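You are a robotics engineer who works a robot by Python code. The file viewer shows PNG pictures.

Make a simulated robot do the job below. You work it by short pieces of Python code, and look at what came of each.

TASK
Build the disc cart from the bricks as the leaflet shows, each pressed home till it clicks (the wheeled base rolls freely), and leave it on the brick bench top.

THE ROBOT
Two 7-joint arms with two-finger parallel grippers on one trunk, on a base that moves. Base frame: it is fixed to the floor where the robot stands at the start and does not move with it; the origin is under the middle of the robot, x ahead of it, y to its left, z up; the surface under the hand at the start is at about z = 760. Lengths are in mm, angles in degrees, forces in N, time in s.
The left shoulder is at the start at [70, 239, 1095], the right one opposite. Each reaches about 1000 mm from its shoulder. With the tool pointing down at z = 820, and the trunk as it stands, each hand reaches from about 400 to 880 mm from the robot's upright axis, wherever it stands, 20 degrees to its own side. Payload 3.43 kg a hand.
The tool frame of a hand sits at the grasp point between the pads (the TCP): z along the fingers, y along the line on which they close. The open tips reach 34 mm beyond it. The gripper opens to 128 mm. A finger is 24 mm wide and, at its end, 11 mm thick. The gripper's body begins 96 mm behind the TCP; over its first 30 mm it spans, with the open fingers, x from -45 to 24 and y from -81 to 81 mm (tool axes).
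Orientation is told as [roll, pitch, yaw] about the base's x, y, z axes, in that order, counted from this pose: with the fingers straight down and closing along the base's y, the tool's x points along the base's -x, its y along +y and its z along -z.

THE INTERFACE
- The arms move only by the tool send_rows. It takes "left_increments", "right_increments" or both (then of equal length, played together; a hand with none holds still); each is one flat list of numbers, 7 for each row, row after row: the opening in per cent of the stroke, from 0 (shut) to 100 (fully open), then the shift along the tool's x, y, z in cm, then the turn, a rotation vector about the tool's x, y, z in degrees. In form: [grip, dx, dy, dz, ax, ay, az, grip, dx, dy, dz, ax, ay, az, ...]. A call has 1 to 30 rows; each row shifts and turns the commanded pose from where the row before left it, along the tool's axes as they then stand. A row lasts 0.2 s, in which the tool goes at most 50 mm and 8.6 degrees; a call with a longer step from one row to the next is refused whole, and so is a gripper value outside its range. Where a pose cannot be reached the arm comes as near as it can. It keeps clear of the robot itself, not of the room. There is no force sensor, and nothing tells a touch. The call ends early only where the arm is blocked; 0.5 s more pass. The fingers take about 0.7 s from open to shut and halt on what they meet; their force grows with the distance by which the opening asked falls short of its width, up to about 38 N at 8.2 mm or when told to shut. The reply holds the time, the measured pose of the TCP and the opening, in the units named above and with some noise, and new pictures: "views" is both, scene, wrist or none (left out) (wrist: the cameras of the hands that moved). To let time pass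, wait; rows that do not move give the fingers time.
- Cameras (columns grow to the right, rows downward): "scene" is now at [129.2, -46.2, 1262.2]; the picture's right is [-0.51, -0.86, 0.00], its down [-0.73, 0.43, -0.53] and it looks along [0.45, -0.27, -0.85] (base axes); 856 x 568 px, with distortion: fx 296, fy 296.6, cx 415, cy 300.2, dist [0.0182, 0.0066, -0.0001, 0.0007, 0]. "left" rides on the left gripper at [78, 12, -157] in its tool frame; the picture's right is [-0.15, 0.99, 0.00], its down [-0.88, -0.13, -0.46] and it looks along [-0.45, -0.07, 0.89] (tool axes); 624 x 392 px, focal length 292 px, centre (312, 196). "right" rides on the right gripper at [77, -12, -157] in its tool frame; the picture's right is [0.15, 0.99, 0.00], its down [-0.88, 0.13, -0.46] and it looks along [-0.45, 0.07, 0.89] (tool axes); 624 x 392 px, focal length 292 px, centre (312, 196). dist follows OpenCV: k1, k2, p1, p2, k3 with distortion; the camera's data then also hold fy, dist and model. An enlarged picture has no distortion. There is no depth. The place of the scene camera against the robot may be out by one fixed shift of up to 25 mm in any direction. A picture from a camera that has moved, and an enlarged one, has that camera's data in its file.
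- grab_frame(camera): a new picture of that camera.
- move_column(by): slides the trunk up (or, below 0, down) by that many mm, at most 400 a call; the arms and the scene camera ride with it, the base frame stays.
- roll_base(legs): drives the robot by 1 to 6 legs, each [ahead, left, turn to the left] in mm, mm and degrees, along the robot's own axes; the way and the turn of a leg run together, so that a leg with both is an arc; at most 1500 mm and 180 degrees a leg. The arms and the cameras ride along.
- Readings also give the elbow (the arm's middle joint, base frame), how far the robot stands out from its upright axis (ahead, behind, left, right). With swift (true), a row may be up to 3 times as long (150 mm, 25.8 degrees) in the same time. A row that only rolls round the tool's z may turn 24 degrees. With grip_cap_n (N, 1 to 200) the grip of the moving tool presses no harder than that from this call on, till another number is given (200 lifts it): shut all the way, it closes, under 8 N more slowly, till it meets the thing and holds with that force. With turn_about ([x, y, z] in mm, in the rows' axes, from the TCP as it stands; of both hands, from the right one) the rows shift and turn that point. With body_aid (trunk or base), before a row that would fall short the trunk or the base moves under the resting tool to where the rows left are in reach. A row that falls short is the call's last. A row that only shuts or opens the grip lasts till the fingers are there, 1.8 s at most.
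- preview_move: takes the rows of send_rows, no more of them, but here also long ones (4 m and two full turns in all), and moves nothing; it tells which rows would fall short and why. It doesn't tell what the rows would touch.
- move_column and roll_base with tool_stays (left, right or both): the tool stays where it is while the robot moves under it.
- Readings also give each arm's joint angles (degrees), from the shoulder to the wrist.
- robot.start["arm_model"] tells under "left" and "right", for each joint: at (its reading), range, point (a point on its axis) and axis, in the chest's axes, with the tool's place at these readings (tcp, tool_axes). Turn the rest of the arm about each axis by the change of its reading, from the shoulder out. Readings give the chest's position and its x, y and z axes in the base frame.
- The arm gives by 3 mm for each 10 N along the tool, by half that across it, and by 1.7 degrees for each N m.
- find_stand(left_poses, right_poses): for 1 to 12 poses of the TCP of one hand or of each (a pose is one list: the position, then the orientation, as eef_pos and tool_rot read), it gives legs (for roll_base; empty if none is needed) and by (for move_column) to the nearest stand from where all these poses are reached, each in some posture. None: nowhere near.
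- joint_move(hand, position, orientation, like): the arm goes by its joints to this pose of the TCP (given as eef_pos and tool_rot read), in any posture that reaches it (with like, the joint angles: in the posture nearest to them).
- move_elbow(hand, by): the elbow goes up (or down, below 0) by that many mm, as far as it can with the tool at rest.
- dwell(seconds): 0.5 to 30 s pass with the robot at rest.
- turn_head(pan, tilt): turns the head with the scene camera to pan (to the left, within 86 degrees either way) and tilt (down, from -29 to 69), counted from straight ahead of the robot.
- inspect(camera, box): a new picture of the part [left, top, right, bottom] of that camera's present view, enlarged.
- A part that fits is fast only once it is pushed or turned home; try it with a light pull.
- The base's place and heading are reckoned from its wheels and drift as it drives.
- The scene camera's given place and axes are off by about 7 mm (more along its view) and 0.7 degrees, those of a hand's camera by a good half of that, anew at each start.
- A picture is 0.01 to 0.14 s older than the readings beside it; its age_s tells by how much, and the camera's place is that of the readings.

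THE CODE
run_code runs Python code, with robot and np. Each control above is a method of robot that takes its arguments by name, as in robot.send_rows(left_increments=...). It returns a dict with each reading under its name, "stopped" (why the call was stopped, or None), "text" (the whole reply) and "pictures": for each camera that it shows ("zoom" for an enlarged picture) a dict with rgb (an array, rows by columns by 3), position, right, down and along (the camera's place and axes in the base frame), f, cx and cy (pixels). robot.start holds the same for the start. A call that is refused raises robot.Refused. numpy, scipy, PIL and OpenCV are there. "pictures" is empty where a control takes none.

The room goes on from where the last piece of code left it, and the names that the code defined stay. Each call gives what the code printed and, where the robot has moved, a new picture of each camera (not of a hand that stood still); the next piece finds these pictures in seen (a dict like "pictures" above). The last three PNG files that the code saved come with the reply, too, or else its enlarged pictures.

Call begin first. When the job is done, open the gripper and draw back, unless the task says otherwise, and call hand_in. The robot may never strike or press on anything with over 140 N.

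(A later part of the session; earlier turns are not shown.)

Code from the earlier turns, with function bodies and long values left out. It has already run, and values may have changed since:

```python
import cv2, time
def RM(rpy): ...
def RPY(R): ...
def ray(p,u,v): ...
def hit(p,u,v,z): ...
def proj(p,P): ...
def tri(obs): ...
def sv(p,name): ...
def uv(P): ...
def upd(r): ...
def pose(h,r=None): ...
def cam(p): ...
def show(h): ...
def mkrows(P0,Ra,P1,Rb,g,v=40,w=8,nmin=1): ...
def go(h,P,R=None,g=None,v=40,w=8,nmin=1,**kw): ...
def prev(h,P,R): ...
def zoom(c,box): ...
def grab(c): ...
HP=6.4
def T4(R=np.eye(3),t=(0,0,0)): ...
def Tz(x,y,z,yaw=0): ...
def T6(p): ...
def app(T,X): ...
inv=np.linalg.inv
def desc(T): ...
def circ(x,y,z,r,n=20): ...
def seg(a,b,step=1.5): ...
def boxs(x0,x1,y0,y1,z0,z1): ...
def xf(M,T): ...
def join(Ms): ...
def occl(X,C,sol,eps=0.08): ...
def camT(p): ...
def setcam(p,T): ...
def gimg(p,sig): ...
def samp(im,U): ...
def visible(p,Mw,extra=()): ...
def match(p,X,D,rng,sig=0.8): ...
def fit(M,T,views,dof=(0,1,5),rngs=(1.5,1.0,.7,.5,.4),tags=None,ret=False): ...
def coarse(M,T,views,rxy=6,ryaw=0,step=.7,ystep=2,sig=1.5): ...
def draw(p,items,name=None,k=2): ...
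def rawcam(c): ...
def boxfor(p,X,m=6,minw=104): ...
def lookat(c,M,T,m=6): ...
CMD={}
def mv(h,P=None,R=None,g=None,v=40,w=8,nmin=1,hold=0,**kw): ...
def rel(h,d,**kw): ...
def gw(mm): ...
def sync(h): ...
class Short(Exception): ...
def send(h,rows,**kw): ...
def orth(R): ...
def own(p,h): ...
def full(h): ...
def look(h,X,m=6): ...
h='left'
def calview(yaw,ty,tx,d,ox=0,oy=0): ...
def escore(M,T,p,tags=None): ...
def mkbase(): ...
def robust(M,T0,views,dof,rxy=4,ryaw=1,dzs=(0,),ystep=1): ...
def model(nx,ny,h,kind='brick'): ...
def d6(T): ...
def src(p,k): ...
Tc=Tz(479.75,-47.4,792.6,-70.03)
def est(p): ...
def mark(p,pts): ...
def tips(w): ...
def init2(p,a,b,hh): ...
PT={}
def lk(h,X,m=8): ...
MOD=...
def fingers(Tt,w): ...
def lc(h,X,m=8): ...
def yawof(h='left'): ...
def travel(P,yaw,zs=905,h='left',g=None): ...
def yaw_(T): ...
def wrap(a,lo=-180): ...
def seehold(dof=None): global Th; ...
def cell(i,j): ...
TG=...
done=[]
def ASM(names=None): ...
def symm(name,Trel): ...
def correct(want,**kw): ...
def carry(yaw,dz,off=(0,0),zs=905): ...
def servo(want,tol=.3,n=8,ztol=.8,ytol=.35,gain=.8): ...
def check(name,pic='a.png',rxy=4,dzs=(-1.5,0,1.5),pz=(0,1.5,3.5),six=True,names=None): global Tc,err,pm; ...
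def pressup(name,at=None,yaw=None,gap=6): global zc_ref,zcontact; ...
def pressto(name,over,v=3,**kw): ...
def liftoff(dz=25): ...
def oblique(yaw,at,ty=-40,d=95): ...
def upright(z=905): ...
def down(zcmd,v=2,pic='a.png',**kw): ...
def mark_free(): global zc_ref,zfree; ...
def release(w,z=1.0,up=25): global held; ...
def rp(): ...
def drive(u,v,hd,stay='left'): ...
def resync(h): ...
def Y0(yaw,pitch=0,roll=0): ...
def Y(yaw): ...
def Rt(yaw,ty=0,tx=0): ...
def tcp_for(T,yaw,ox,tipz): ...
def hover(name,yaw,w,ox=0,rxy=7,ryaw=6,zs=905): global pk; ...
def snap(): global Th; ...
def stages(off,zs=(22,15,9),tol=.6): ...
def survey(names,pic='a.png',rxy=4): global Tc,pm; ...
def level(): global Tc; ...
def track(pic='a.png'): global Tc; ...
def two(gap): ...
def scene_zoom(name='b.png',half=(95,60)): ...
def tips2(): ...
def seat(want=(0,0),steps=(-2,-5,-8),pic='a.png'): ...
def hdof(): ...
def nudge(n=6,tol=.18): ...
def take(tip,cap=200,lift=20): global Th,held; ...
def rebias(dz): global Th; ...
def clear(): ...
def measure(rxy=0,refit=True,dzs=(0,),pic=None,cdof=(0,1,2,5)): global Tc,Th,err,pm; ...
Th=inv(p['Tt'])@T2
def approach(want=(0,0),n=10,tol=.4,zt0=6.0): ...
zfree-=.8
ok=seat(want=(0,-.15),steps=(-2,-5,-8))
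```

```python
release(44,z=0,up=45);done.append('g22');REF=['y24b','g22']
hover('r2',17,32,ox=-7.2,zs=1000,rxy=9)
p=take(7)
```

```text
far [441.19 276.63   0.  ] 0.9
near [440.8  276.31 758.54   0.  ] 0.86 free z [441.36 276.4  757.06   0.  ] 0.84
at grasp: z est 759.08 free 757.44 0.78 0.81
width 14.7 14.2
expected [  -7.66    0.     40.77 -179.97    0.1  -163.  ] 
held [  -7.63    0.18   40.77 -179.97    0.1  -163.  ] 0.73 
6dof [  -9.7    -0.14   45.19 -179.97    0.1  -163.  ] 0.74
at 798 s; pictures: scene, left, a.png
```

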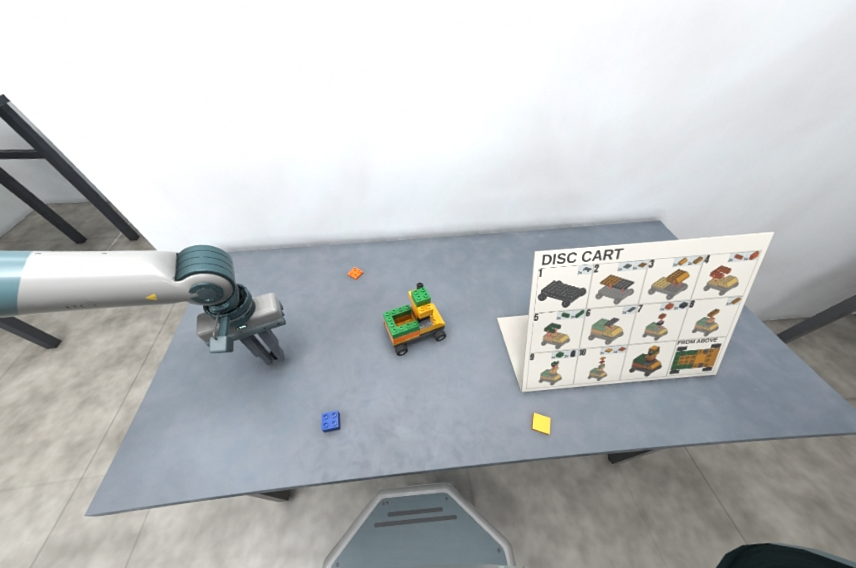

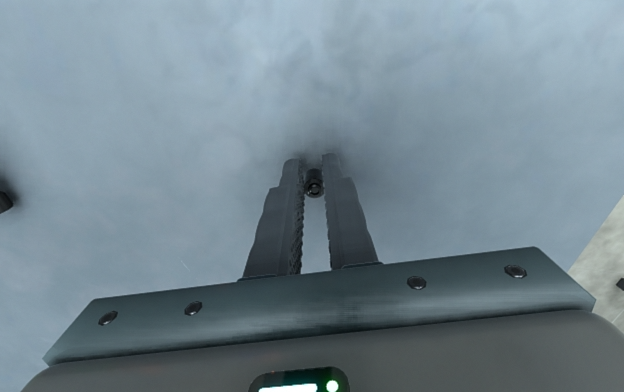

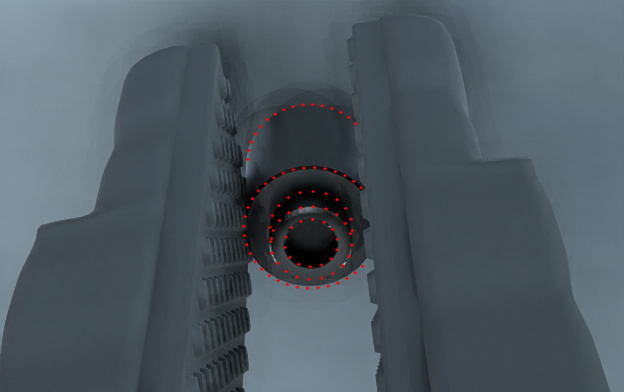

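```python
rebias(-1.0);print(desc(Th))
Tc[2,3]=790
carry(90,32,off=(0,-3),zs=1000)
measure(rxy=6,dzs=(-2,0,2))
stages((0,-2.2),zs=(25,11),tol=1.0)
stages((0,-1.0),zs=(7.5,),tol=1.0)
ok=approach(want=(0,-.1));print(ok);measure(pic='a.png')
```

```text
[  -8.11    0.12   41.77 -179.97    0.1  -163.  ]
err [ 1.26 -2.67 32.17  0.  ] q 0.64 0.81 0.84 ref [-0.35  0.01] Tc [481.2  -38.55 789.86 -73.25] Th [-8.14  0.07 41.77]
err [-0.6  -1.78 24.85 -0.  ] q 0.68 0.81 0.85 ref [-0.39 -0.07] Tc [481.07 -39.3  790.01 -73.25] Th [-8.14  0.03 41.77]
err [-1.12 -1.66 11.3   0.  ] q 0.67 0.88 0.85 ref [-0.29  0.01] Tc [480.59 -40.39 789.71 -73.27] Th [-7.98  0.06 41.77]
err [-0.64 -2.89 11.09  0.  ] q 0.67 0.91 0.85 ref [-0.38  0.03] Tc [481.48 -40.71 789.68 -73.24] Th [-7.97  0.07 41.77]
err [ 1.45 -0.76  7.58  0.  ] q 0.66 0.85 0.83 ref [-0.42 -0.03] Tc [480.89 -39.4  789.6  -73.22] Th [-7.97  0.08 41.77]
err [ 1.08 -1.25  7.55  0.  ] q 0.65 0.86 0.80 ref [-0.38  0.01] Tc [480.9  -38.54 789.57 -73.24] Th [-7.97  0.08 41.77]
err [-0.13 -0.8   7.6   0.  ] q 0.65 0.87 0.84 ref [-0.33  0.02] Tc [480.77 -38.92 789.48 -73.26] Th [-7.97  0.06 41.77]
err [-0.14  0.07  5.67  0.  ] q 0.67 0.79 0.84 ref [-0.35  0.11] Tc [480.27 -39.18 789.79 -73.25] Th [-7.97  0.06 41.77]
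err [ 0.01 -0.22  3.5   0.  ] q 0.65 0.84 0.84 ref [-0.34  0.02] Tc [480.56 -38.98 789.09 -73.23] Th [-7.99  0.06 41.77]
True
err [ 0.02 -0.17  3.49  0.  ] q 0.65 0.82 0.83 ref [-0.35 -0.  ] Tc [480.55 -38.98 789.1  -73.23] Th [-8.01  0.05 41.77]
at 809 s; pictures: scene, left, a.png
```

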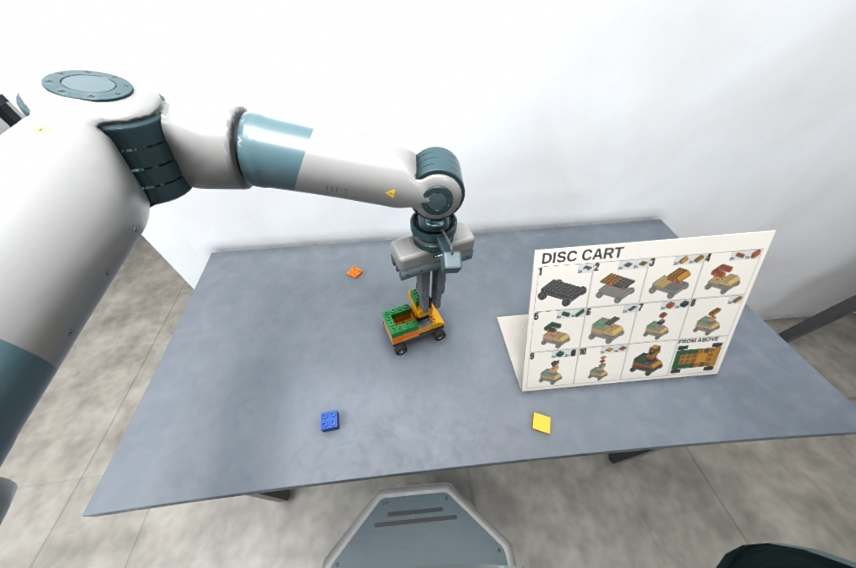

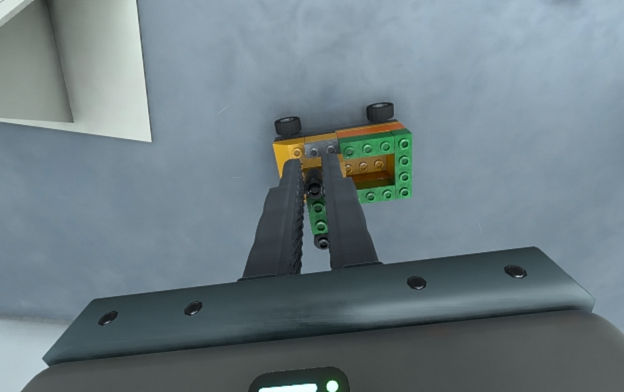

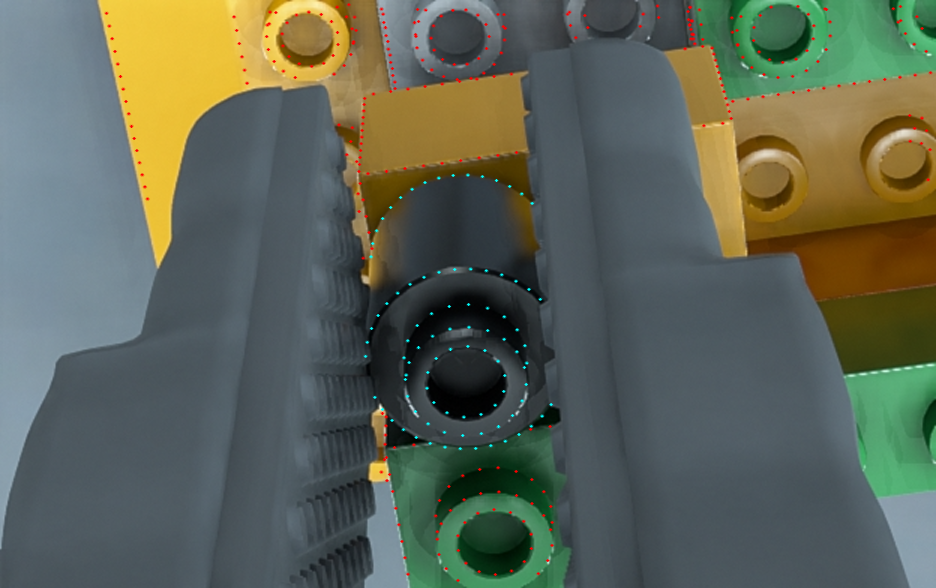

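```python
zl=err[2]
for zc in(1.5,0,-1.5,-3,-4.5,-6):
    down(zc,v=1)
    if (zl-err[2]<.15 and err[2]<1) or max(abs(err[:2]))>.9: break
    zl=err[2]
```

```text
cmd 1.5 err [ 0.02 -0.22  3.3   0.  ] q 0.66 0.82 0.86 ref [-0.35  0.09] Tc [480.54 -39.   787.99 -73.26] Th [-8.02  0.05 41.77]
cmd 0.0 err [ 0.05 -0.06  1.18  0.  ] q 0.65 0.84 0.83 ref [-0.33 -0.  ] Tc [480.54 -38.96 788.61 -73.27] Th [-8.11  0.04 41.77]
cmd -1.5 err [ 0.04 -0.02  0.27  0.  ] q 0.66 0.85 0.78 ref [-0.31 -0.1 ] Tc [480.69 -38.9  788.03 -73.28] Th [-8.13  0.04 41.77]
cmd -3.0 err [ 0.04 -0.04  0.3   0.  ] q 0.66 0.83 0.76 ref [-0.3  -0.09] Tc [480.69 -38.9  786.51 -73.27] Th [-8.11  0.04 41.77]
at 811 s; pictures: scene, left, a.png
```

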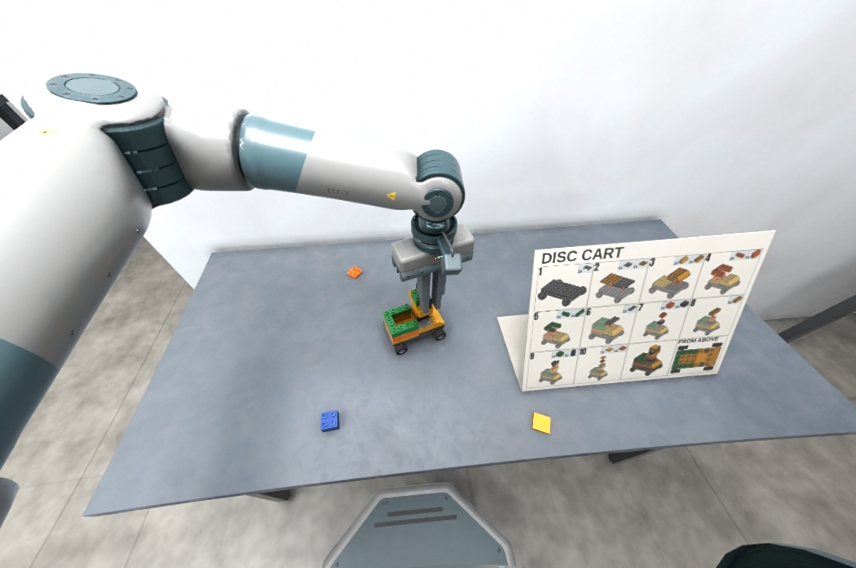

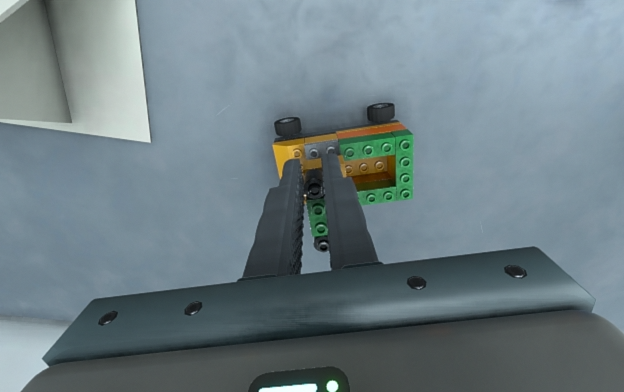

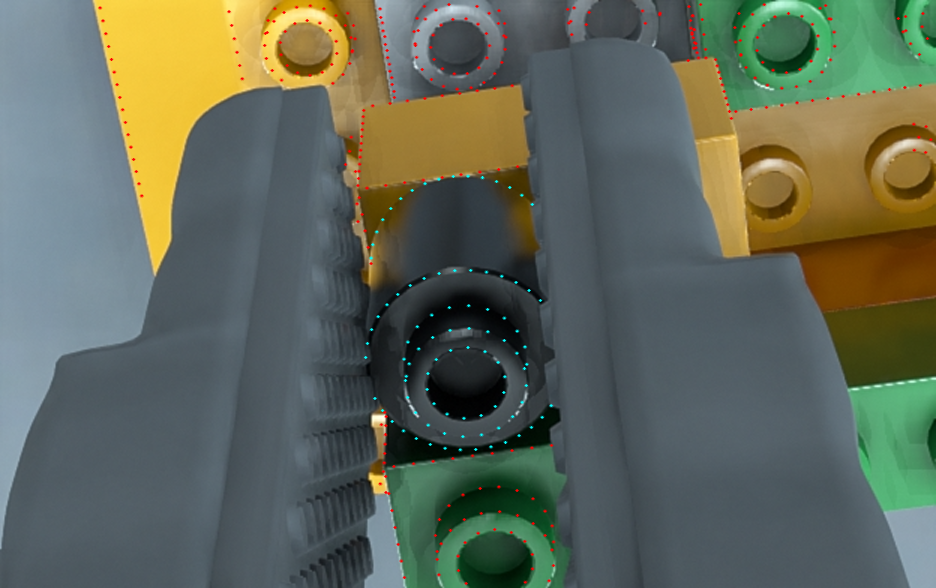

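```python
down(-4.5,v=1);release(25,z=0,up=45);check('r2',pic=None);done.append('r2');REF=['y24b','g22','r1','r2']
mv(h,[*CMD[h][:2,3],1005]);print(prev(h,[693,108,794],Y(48)))
hover('o22p',48,48,zs=1005,rxy=9)
p=take(1.2);snap()
Tc[2,3]=790
carry(90,20,zs=1005)
measure(rxy=6,dzs=(-2,0,2),pic='a.png')
```

```text
cmd -4.5 err [ 0.02 -0.07  0.22  0.  ] q 0.66 0.84 0.77 ref [-0.19 -0.23] Tc [481.04 -38.82 785.1  -73.52] Th [-8.13  0.05 41.77]
r2 off [-0.29  0.02 -1.06  0.    0.   -0.  ] q 0.66 0.73 Tc [480.68 -38.42 789.91 -73.47]
every row is in reach
far [693.75 106.21  49.43] 0.74
near [693.95 105.75 757.69  49.5 ] 1.0 free z [693.98 105.77 757.58  49.5 ] 1.0
at grasp: z est 758.20 free 757.01 0.95 1.0
width 31.2 30.6
expected [  -0.09    0.     35.21  179.9    -0.1  -179.67] 
held [ -0.62   0.09  35.21 179.9   -0.1  179.69] 0.98 
6dof [ -0.74   0.07  35.66 179.91  -0.5  179.7 ] 0.97
err [ 1.07 -1.42 20.95  0.11] q 0.66 0.68 0.91 ref [-0.32 -0.61] Tc [482.38 -37.12 789.05 -73.41] Th [-0.61  0.1  35.21]
at 834 s; pictures: scene, left, a.png
```

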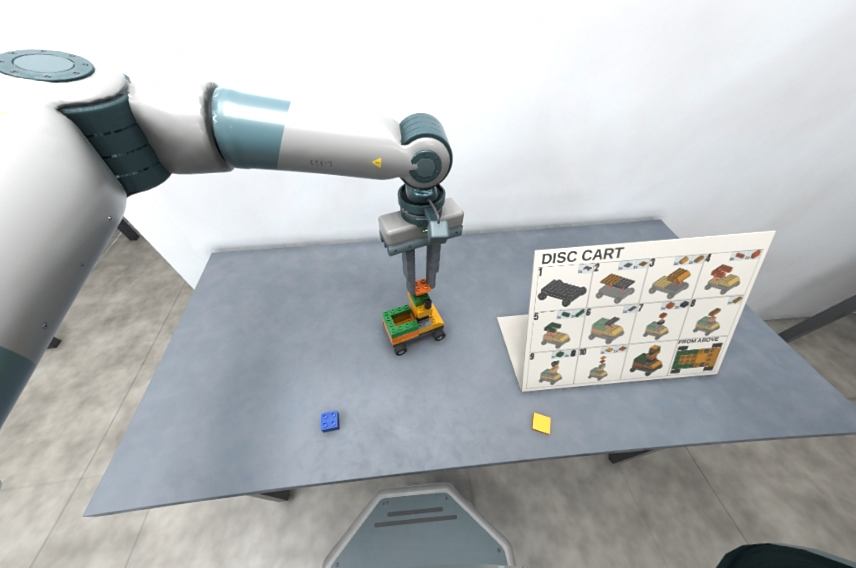

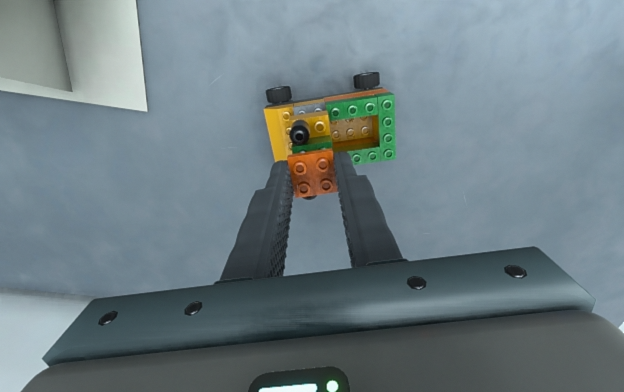

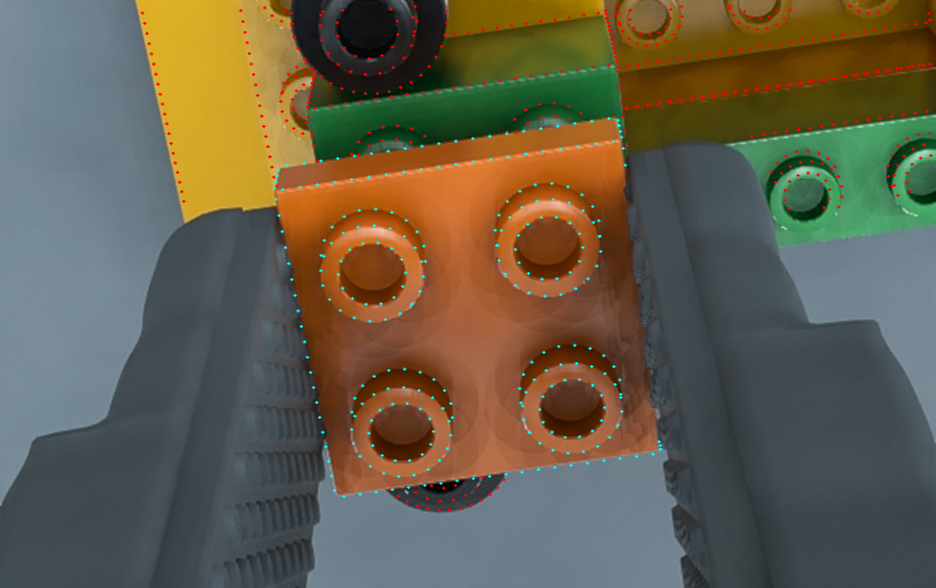

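```python
_measure=measure
def measure(**kw):
    kw['cdof']=range(6);return _measure(**kw)
measure()
stages((0,0),zs=(10,),tol=1.0)
ok=seat(steps=(-2,-5,-8));print(ok)
```

```text
err [ 1.14 -1.27 20.73  0.22] q 0.76 0.72 0.91 ref [-0.01 -0.16] Tc [482.55 -37.23 789.21   0.31  -0.24 -73.52] Th [-0.61  0.11 35.21]
err [-1.72  1.1  10.78  0.2 ] q 0.74 0.73 0.91 ref [-0.01 -0.12] Tc [481.78 -39.19 788.44   0.24  -0.2  -73.5 ] Th [-0.6   0.1  35.21]
err [ 0.82  0.14  9.48 -0.29] q 0.74 0.66 0.91 ref [-0.01 -0.16] Tc [481.25 -38.46 788.95   0.17  -0.22 -73.51] Th [-0.6   0.09 35.21]
err [-0.24  0.59  7.02 -0.31] q 0.74 0.65 0.92 ref [-0.   -0.15] Tc [480.91 -39.26 788.39   0.18  -0.28 -73.49] Th [-0.6   0.09 35.21]
err [0.37 0.51 6.17 0.14] q 0.73 0.71 0.92 ref [-0.02 -0.13] Tc [480.44 -38.74 788.24   0.22  -0.22 -73.33] Th [-0.6   0.11 35.21]
err [-0.75 -0.28  5.93  0.21] q 0.73 0.72 0.92 ref [-0.02 -0.11] Tc [481.08 -39.47 788.47   0.21  -0.22 -73.41] Th [-0.6   0.09 35.21]
err [0.2  0.6  5.99 0.21] q 0.74 0.66 0.91 ref [-0.03 -0.16] Tc [480.4  -39.29 788.4    0.22  -0.25 -73.41] Th [-0.6   0.1  35.21]
err [-0.15 -0.29  5.28  0.19] q 0.74 0.67 0.93 ref [-0.01 -0.14] Tc [480.83 -39.34 789.12   0.2   -0.25 -73.39] Th [-0.61  0.09 35.21]
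err [ 0.03 -0.3   4.55  0.1 ] q 0.75 0.73 0.95 ref [-0.03 -0.11] Tc [480.65 -39.21 787.37   0.11  -0.22 -73.3 ] Th [-0.61  0.1  35.21]
cmd 1.0 err [ 0.04 -0.28  4.38  0.09] q 0.73 0.73 0.94 ref [-0.03 -0.11] Tc [480.85 -39.16 785.75   0.22  -0.22 -73.29] Th [-0.61  0.1  35.21]
cmd -2.0 err [-0.   -0.34  3.81  0.11] q 0.72 0.69 0.95 ref [-0.01 -0.11] Tc [481.18 -38.85 783.35   0.34  -0.11 -73.31] Th [-0.61  0.1  35.21]
cmd -5.0 err [ 0.01 -0.4   1.09  0.12] q 0.71 0.71 0.95 ref [-0.04 -0.13] Tc [481.34 -39.48 783.     0.23  -0.34 -73.32] Th [-0.6   0.09 35.21]
cmd -8.0 err [ 0.02 -0.37  1.02  0.09] q 0.72 0.68 0.95 ref [-0.07 -0.14] Tc [481.27 -39.47 780.09   0.18  -0.32 -73.3 ] Th [-0.6   0.09 35.21]
True
at 841 s; pictures: scene, left, a.png
```

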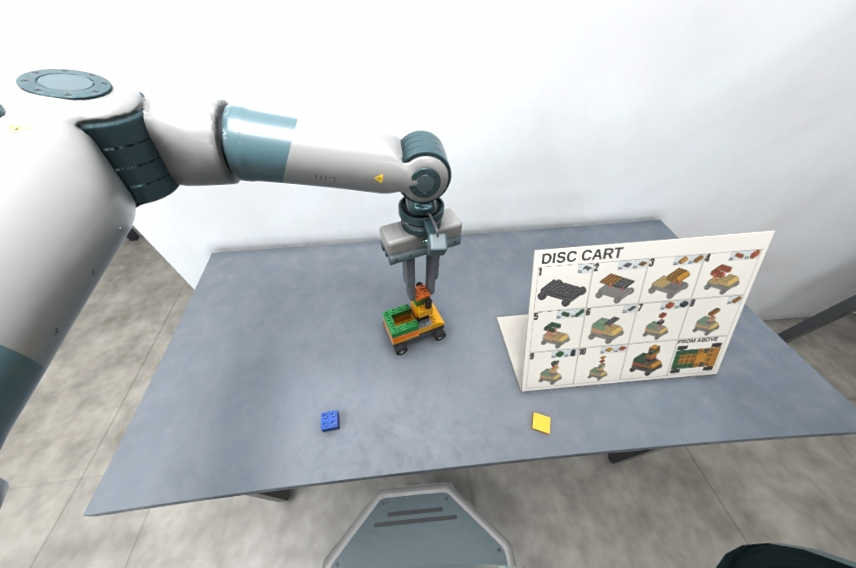

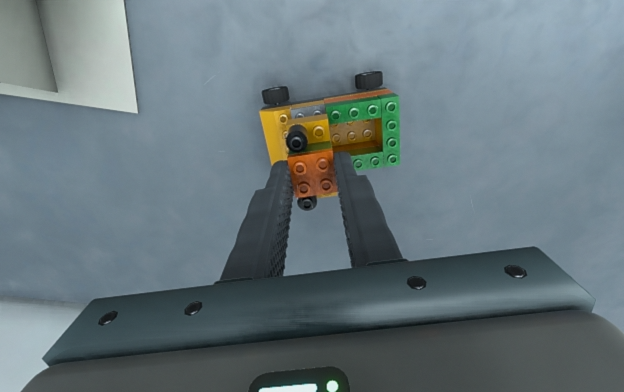

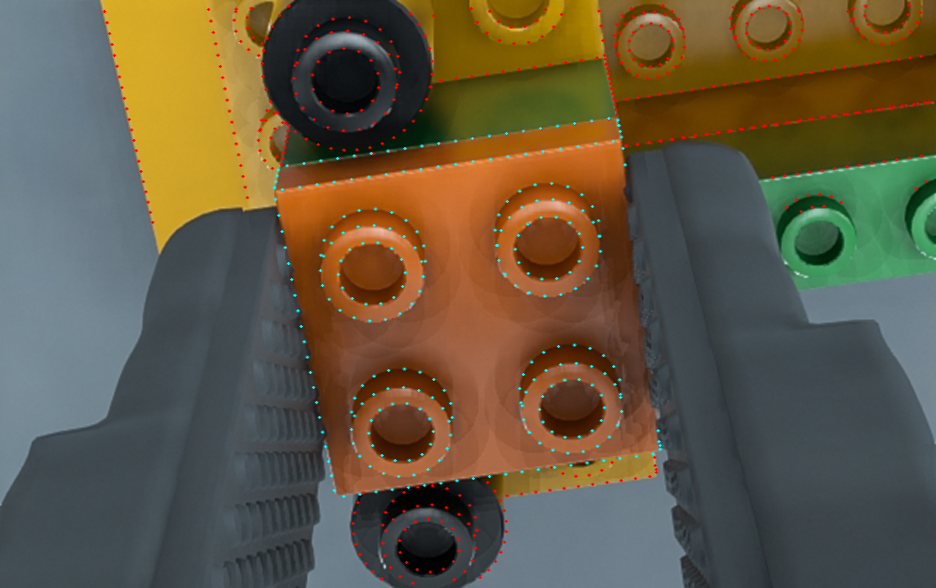

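```python
zfree+=1;release(44,z=0,up=40);done.append('o22p')
mv(h,[*CMD[h][:2,3],1010],g=100)
drive(-130,-60,0)
Sc=grab('scene');print(prev(h,[240,-230,900],Y(0)))
mv(h,[300,-130,1000],Y(0));clear();mv(h,[250,-230,930],Y(0));clear();show(h)
f5=full(h)
```

```text
['robot x, y, heading: [-141.1, -11.5, -20.0]', 'stands out: [658.0, 299.0, 390.0, 692.0]'] [-128.66  -59.07    0.  ]
every row is in reach
clearance upper,fore,hand,cam [504. 242. 159. 242.] elbow [ 367.2   203.04 1272.4 ]
clearance upper,fore,hand,cam [376. 200. 115. 201.] elbow [ 361.45   84.63 1219.5 ]
left P [ 249.84 -231.19  928.7 ] rpy [ 0.1 -0.1 -0. ] w 128.1 q [92.2, -8.4, -98.9, 107.3, -90.9, 80.5, -64.3] elb [ 361.45   84.63 1219.5 ]
at 855 s; pictures: scene, right, left
```

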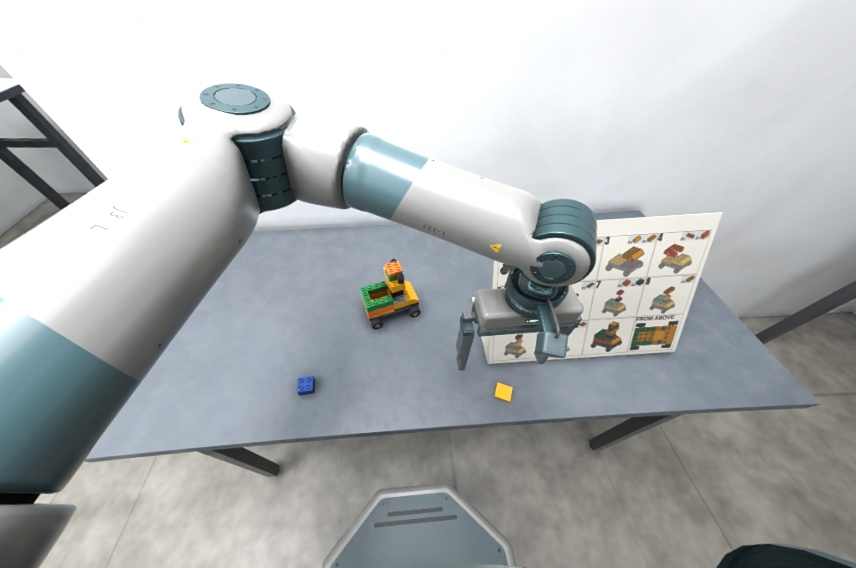

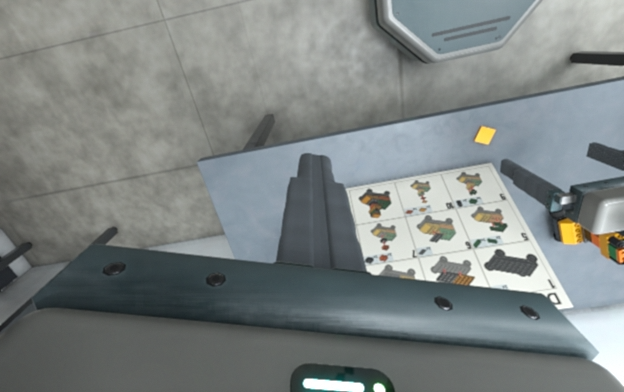

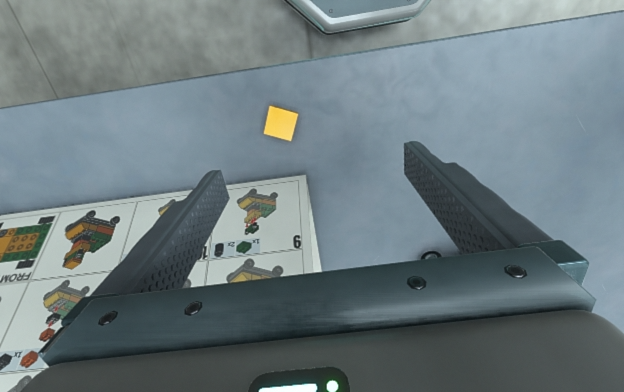

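```python
PT['tile']=init2(f5,(283.5,109.5),(277.5,137),HP);print(desc(PT['tile']))
hover('tile',yaw_(PT['tile']),48,zs=930);clear()
p=take(1.2);snap()
mv(h,[230,-250,930]);mv(h,[300,-130,1010],Y(0))
Tc[2,3]=790;REF=['y24b','g22','r1','r2','o22p']
carry(90,20,zs=1010)
measure(rxy=13,dzs=(-2,0,2),pic='a.png')
```

```text
[ 240.81 -264.33  759.7     0.      0.    -23.56]
far [ 241.43 -265.28  -24.27] 1.0
near [ 241.26 -265.03  760.48  -24.48] 1.0 free z [ 241.09 -264.95  760.98  -24.52] 1.0
clearance upper,fore,hand,cam [321. 159.  78. 164.] elbow [ 343.57   43.43 1149.9 ]
at grasp: z est 760.21 free 759.88 1.0 1.0
width 31.0 30.7
expected [  1.37   0.    35.99 179.8    0.1  179.56] 
held [   1.2     0.06   35.99  179.8     0.1  -179.92] 0.94 
6dof [   1.12    0.07   36.08 -179.98    0.89 -179.96] 0.94
err [ 3.14  1.76 16.57  0.03] q 0.69 0.83 0.93 ref [ 0.06 -0.05] Tc [479.48 -37.45 793.33   0.21  -0.29 -73.53] Th [ 1.24  0.08 35.99]
at 870 s; pictures: scene, left, a.png
```

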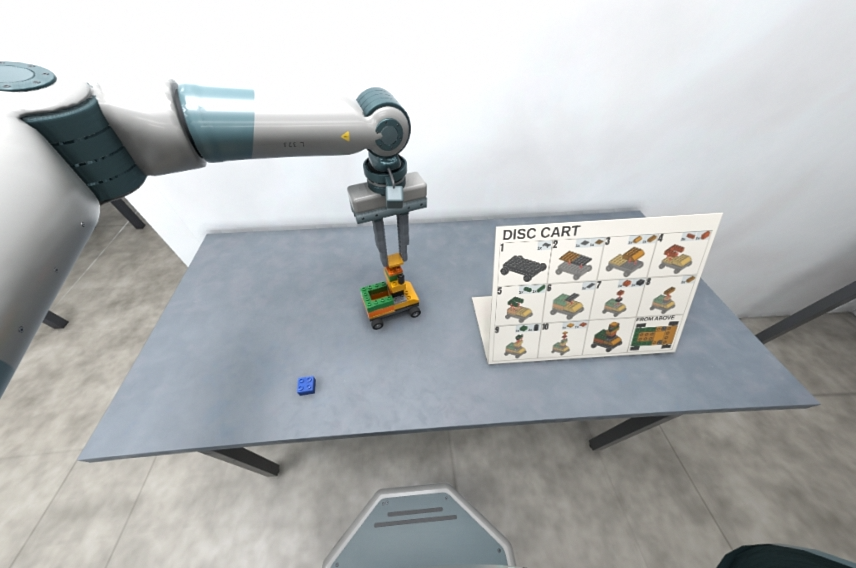

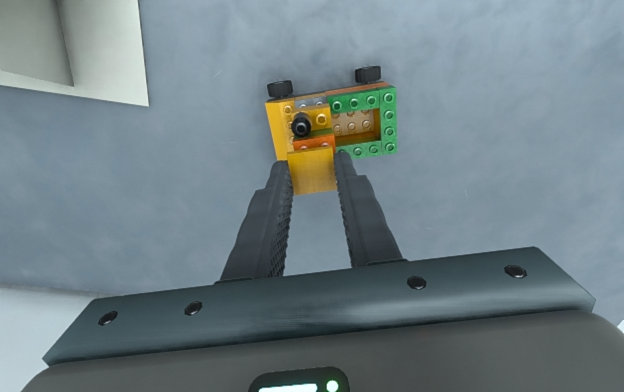

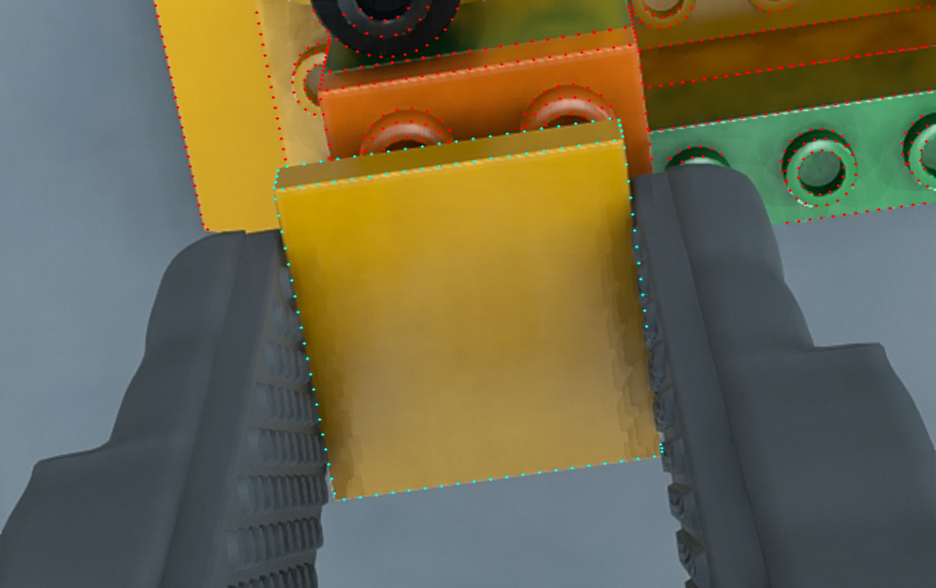

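```python
stages((0,0),zs=(10,),tol=1.0)
ok=seat(want=(0,-.1),steps=(-2,-5,-8));print(ok)
```

```text
err [ 1.03  0.37 10.5   0.04] q 0.76 0.82 0.91 ref [ 0.   -0.09] Tc [479.   -36.32 792.85   0.28  -0.19 -73.54] Th [ 1.23  0.06 35.99]
err [ 1.12  0.13 10.28  0.04] q 0.75 0.84 0.93 ref [ 0.02 -0.07] Tc [478.6  -35.47 792.66   0.25  -0.2  -73.54] Th [ 1.23  0.08 35.99]
err [-0.47 -0.17 10.29  0.04] q 0.76 0.80 0.92 ref [-0.   -0.04] Tc [478.96 -36.09 792.43   0.26  -0.19 -73.54] Th [ 1.23  0.07 35.99]
err [-0.72  0.31  7.38  0.06] q 0.76 0.79 0.99 ref [ 0.02 -0.03] Tc [478.73 -36.73 792.34   0.27  -0.19 -73.56] Th [ 1.22  0.1  35.99]
err [-0.01 -0.04  6.56  0.04] q 0.75 0.75 0.98 ref [ 0.   -0.02] Tc [478.74 -36.52 791.78   0.28  -0.19 -73.54] Th [ 1.22  0.09 35.99]
err [-0.25 -0.66  4.07  0.08] q 0.75 0.75 0.93 ref [-0.   -0.04] Tc [479.37 -36.67 790.51   0.22  -0.19 -73.58] Th [ 1.21  0.08 35.99]
cmd 1.0 err [-0.23 -0.63  3.96  0.06] q 0.74 0.79 0.93 ref [-0.03 -0.07] Tc [479.71 -36.99 788.79   0.28  -0.32 -73.47] Th [ 1.21  0.08 35.99]
cmd -2.0 err [-0.21 -0.59  3.88  0.03] q 0.74 0.74 0.92 ref [-0.01 -0.08] Tc [478.93 -36.72 785.91   0.04  -0.14 -73.43] Th [ 1.21  0.08 35.99]
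cmd -5.0 err [ 0.03 -0.03  0.17  0.12] q 0.75 0.73 0.95 ref [-0.01 -0.03] Tc [478.6  -36.99 786.56   0.2   -0.36 -73.52] Th [ 1.34  0.12 35.99]
cmd -8.0 err [ 0.01 -0.04  0.08  0.14] q 0.73 0.74 0.97 ref [-0.02 -0.04] Tc [478.68 -37.11 783.65   0.23  -0.39 -73.35] Th [ 1.33  0.12 35.99]
True
at 877 s; pictures: scene, left, a.png
```

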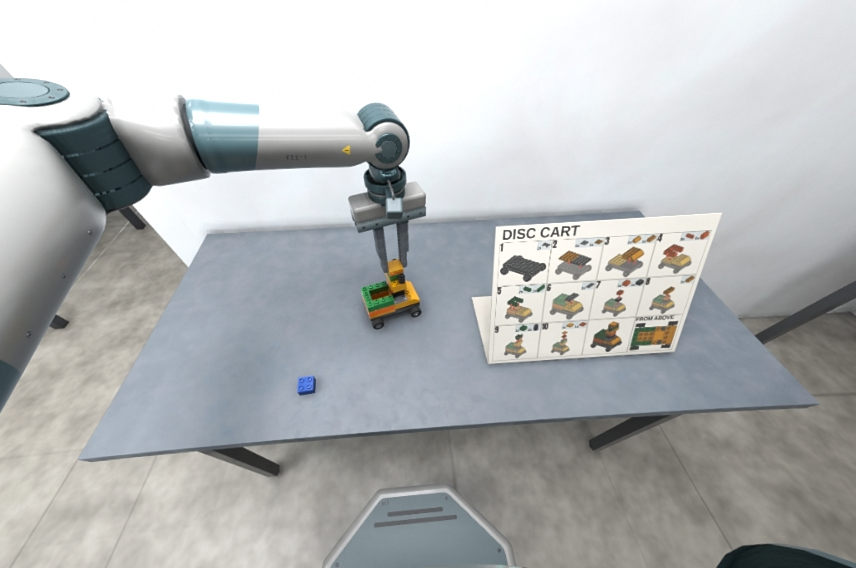

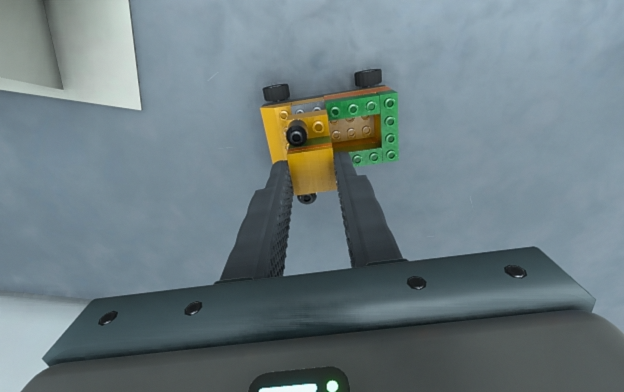

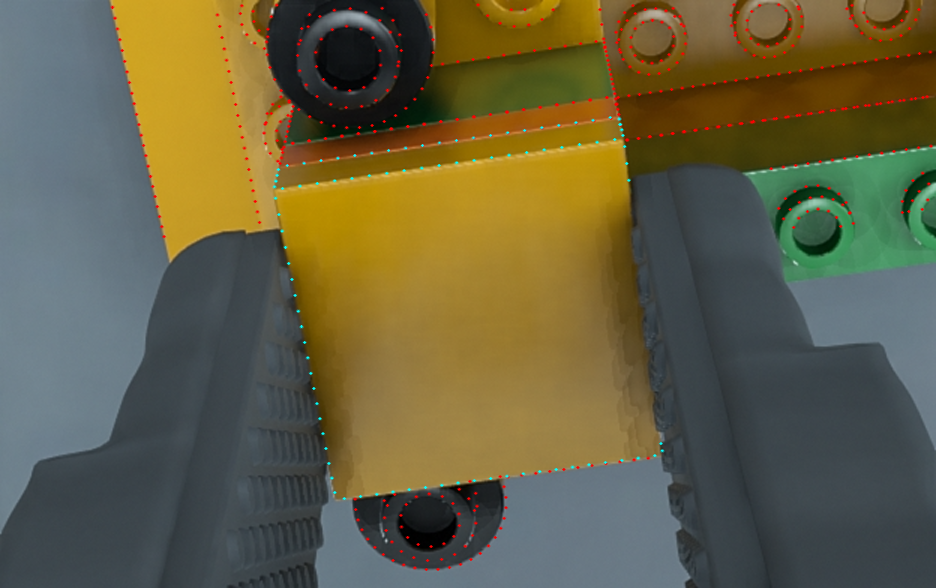

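```python
release(46,z=0,up=45);done.append('tile');level()
mv(h,[*CMD[h][:2,3],1010],g=100)
oblique(80,[0,0,65],ty=-42,d=140);clear()
survey(done,pic=None)
def big(name,zs=((55,125),(-25,60))):
    ims=[]
    for z0,z1 in zs:
        xr=(-5,37) if z0>40 else (-64,64)
        X=np.array([[x,y,z] for x in xr for y in(-32,32) for z in(z0,z1)],float)
        ims.append(lc(h,app(Tc,X),1)['rgb'][::-1,::-1])
    sv(cv2.resize(np.vstack(ims),None,fx=1.5,fy=1.5,interpolation=cv2.INTER_CUBIC),name)
big('a.png')
```

```text
clearance upper,fore,hand,cam [512. 284. 209. 269.] elbow [ 364.65  212.96 1270.9 ]
cart [482.56 -37.77 791.3    0.44  -0.4  -73.78] 0.48
   y44 dz -1.17 q 0.66
   k44 dz -0.08 q 0.48
   y24a dz -0.80 q 0.75
   slope dz -0.14 q 0.47
   o14a dz 0.27 q 0.94
   o12 not seen
   o14b dz 0.12 q 0.88
   g14 dz 0.01 q 0.59
   g13b dz 0.27 q 0.49
   g13a dz -0.10 q 0.34
   gr24 dz -0.10 q 0.47
   k22 dz -0.40 q 0.87
   o22 dz -0.42 q 0.76
   y24b dz 0.01 q 0.55
   r1 not seen
   g22 dz -0.07 q 0.71
   r2 dz 0.56 q 0.53
   o22p dz -0.24 q 0.74
   tile dz 0.06 q 0.65
at 884 s; pictures: scene, left, a.png
```

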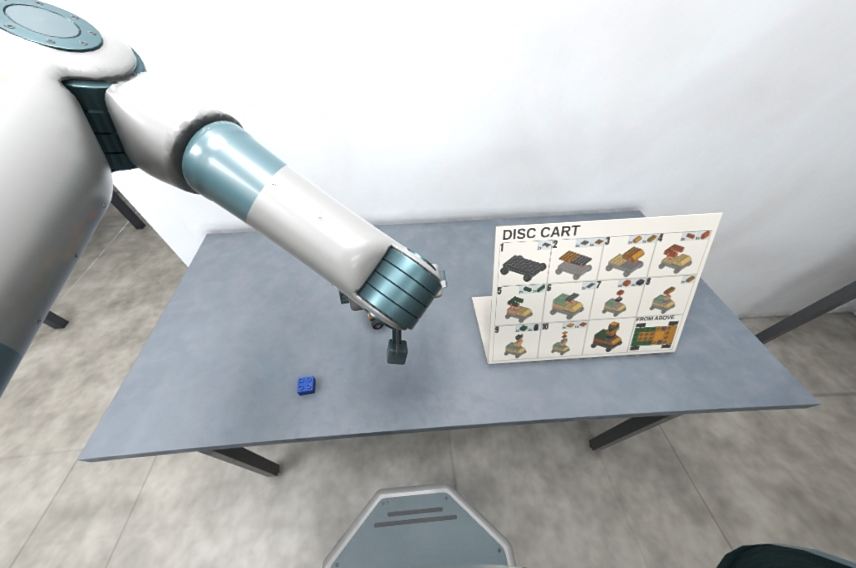

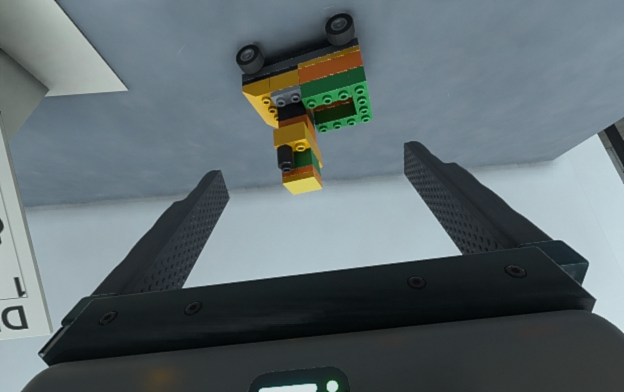

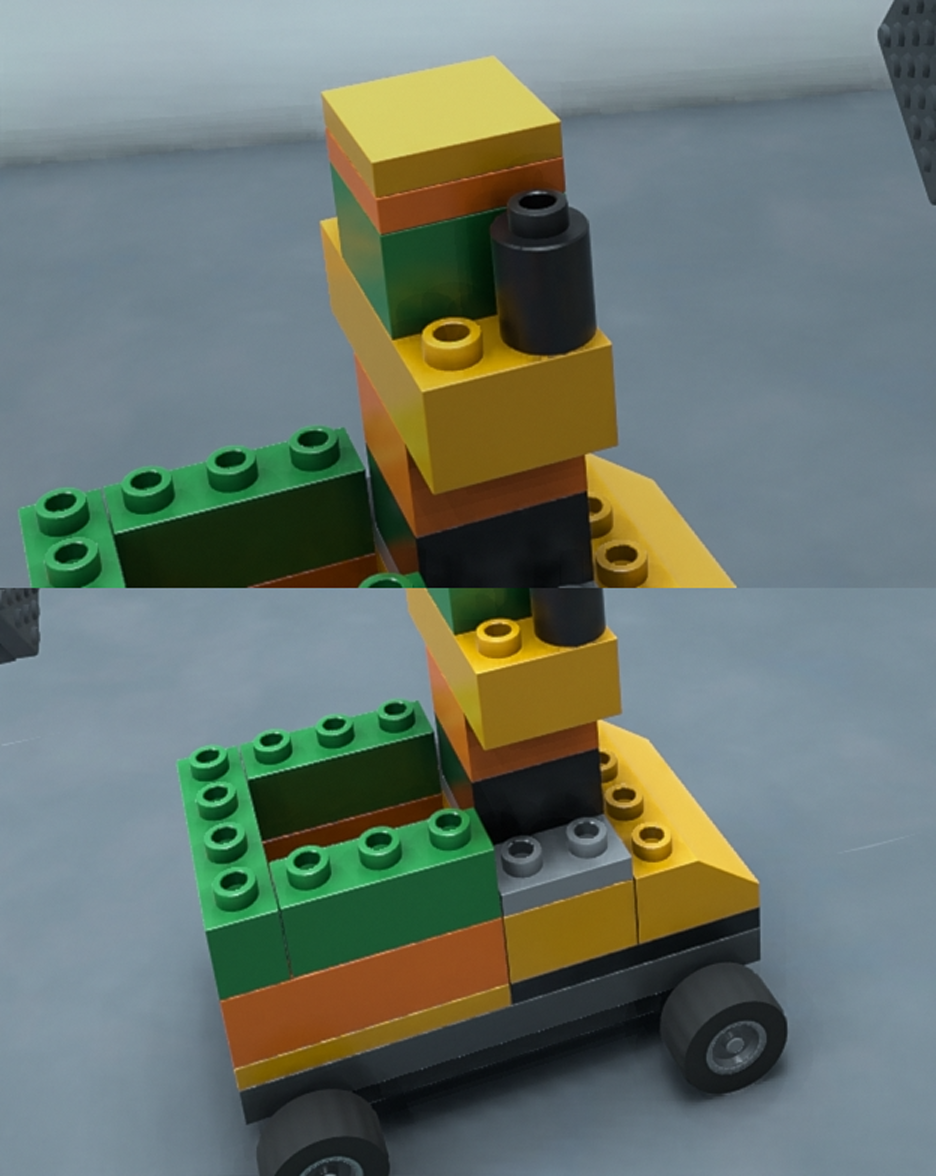

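```python
R=Rt(yaw_(Tc)+5,-45);P=app(Tc,np.array([10,0,85.]))-R@[0,0,125];print(P,prev(h,P+[0,0,25],R))
upright(1010);mv(h,P+[0,0,30],R);mv(h,P);show(h)
A=ASM();p=lc(h,app(Tc,A['X']),6);Tc,q=robust(A,Tc,[p],range(6),rxy=4,ryaw=1,dzs=(-2,-1,0,1,2));print(desc(Tc),q);level()
survey(done,pic=None,rxy=2)
X=np.array([[x,y,z] for x in(0,32) for y in(-32,32) for z in(62,124)],float)
p=lc(h,app(Tc,X),1);sv(cv2.resize(p['rgb'][::-1,::-1],None,fx=2,fy=2,interpolation=cv2.INTER_CUBIC),'a.png')
```

```text
[452.7   35.14 964.5 ] every row is in reach
left P [454.25  35.5  964.6 ] rpy [  0.1 -44.9 -68.8] w 127.8 q [118.6, 35.1, -145.8, 118.0, -91.3, 1.5, -172.6] elb [ 268.16  411.43 1360.7 ]
[478.12 -40.12 792.4   -0.11  -0.28 -73.49] 0.4473684210526316
cart [478.11 -40.17 792.43  -0.11  -0.3  -73.51] 0.46
   y44 dz -0.11 q 0.47
   k44 not seen
   y24a dz -1.21 q 0.95
   slope dz -0.16 q 0.38
   o14a dz -0.00 q 0.46
   o12 dz 0.01 q 0.94
   o14b dz 0.13 q 0.43
   g14 dz -0.00 q 0.66
   g13b dz -0.06 q 0.52
   g13a dz -0.05 q 0.57
   gr24 dz 0.08 q 0.49
   k22 dz 0.20 q 0.69
   o22 dz -0.95 q 0.59
   y24b dz 0.20 q 0.52
   r1 dz -0.64 q 0.43
   g22 dz -0.02 q 0.40
   r2 dz -0.82 q 0.38
   o22p dz -0.45 q 0.38
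   tile dz -0.17 q 0.52
at 892 s; pictures: scene, left, a.png
```

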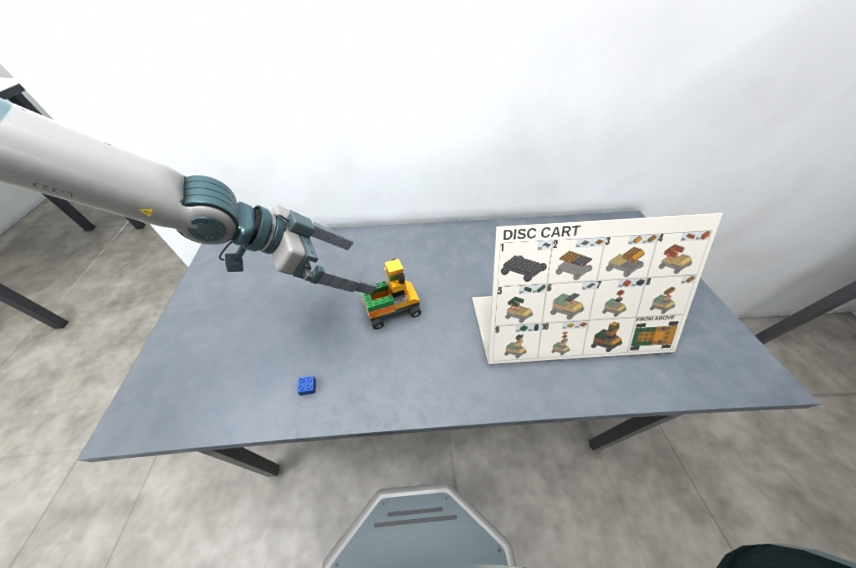

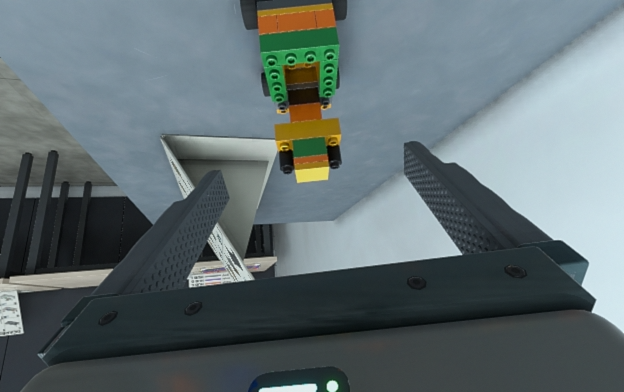

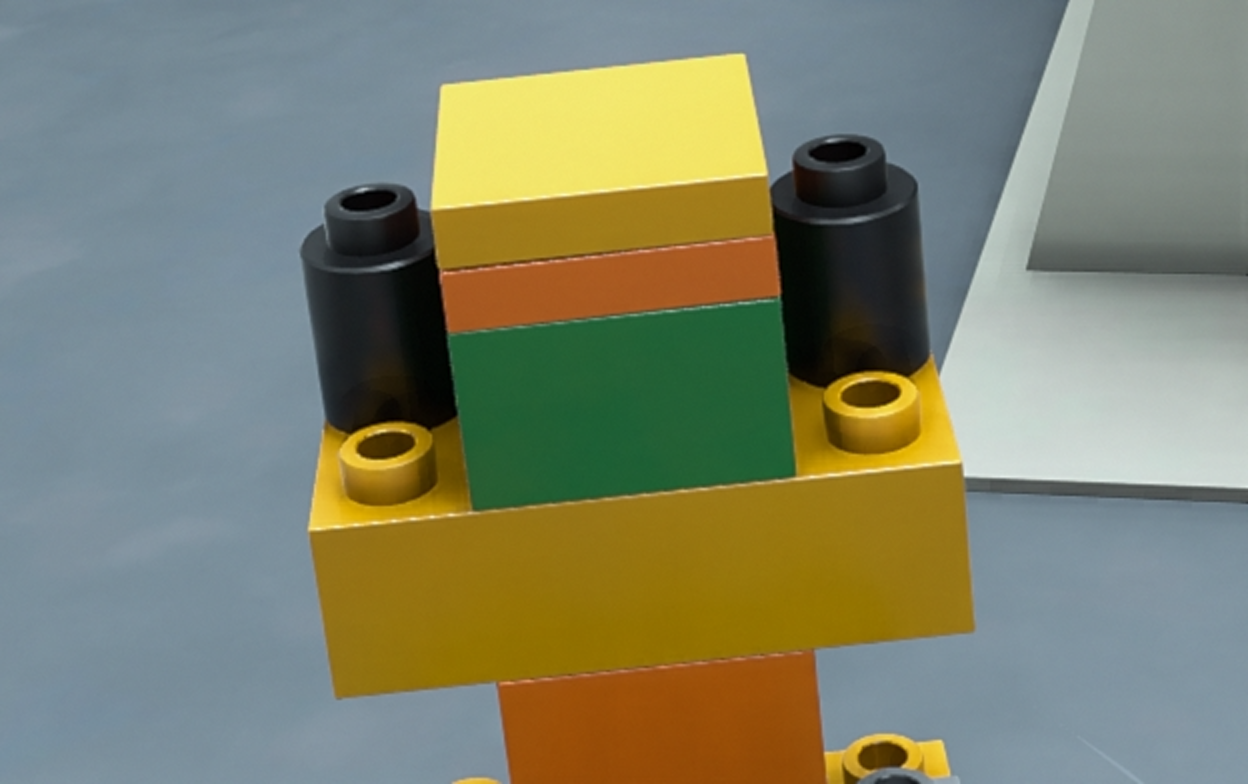

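```python
top=['y24b','g22','o22p','tile'];B=join([xf(MOD[n],TG[n]) for n in top]);fo=p['occ']
p['occ']=fo+xf(join([xf(MOD[n],TG[n]) for n in('r1','r2')]),Tc)['sol']
Tr,q=robust(B,Tc,[p],(0,1,2,5),rxy=2,ryaw=0,dzs=(-1,0,1));print(desc(Tr),q)
p['occ']=fo+xf(B,Tr)['sol']
for n in('r1','r2'):
    T,q=fit(MOD[n],Tr@TG[n],[p],dof=(1,2),rngs=(.8,.5,.3));print(n,(inv(Tr@TG[n])@T)[:3,3],round(q,2))
p['occ']=fo
im=draw(p,[(B,Tr),(join([xf(MOD[n],TG[n]) for n in('r1','r2')]),Tr)],k=2)[::-1,::-1];sv(im[30:720,250:1020],'a.png')
```

```text
[478.09 -39.58 792.35   0.     0.   -73.61] 0.8026030368763557
r1 [0.   0.02 0.34] 0.67
r2 [ 0.   -0.04  0.12] 0.77
at 892 s; pictures: a.png
```

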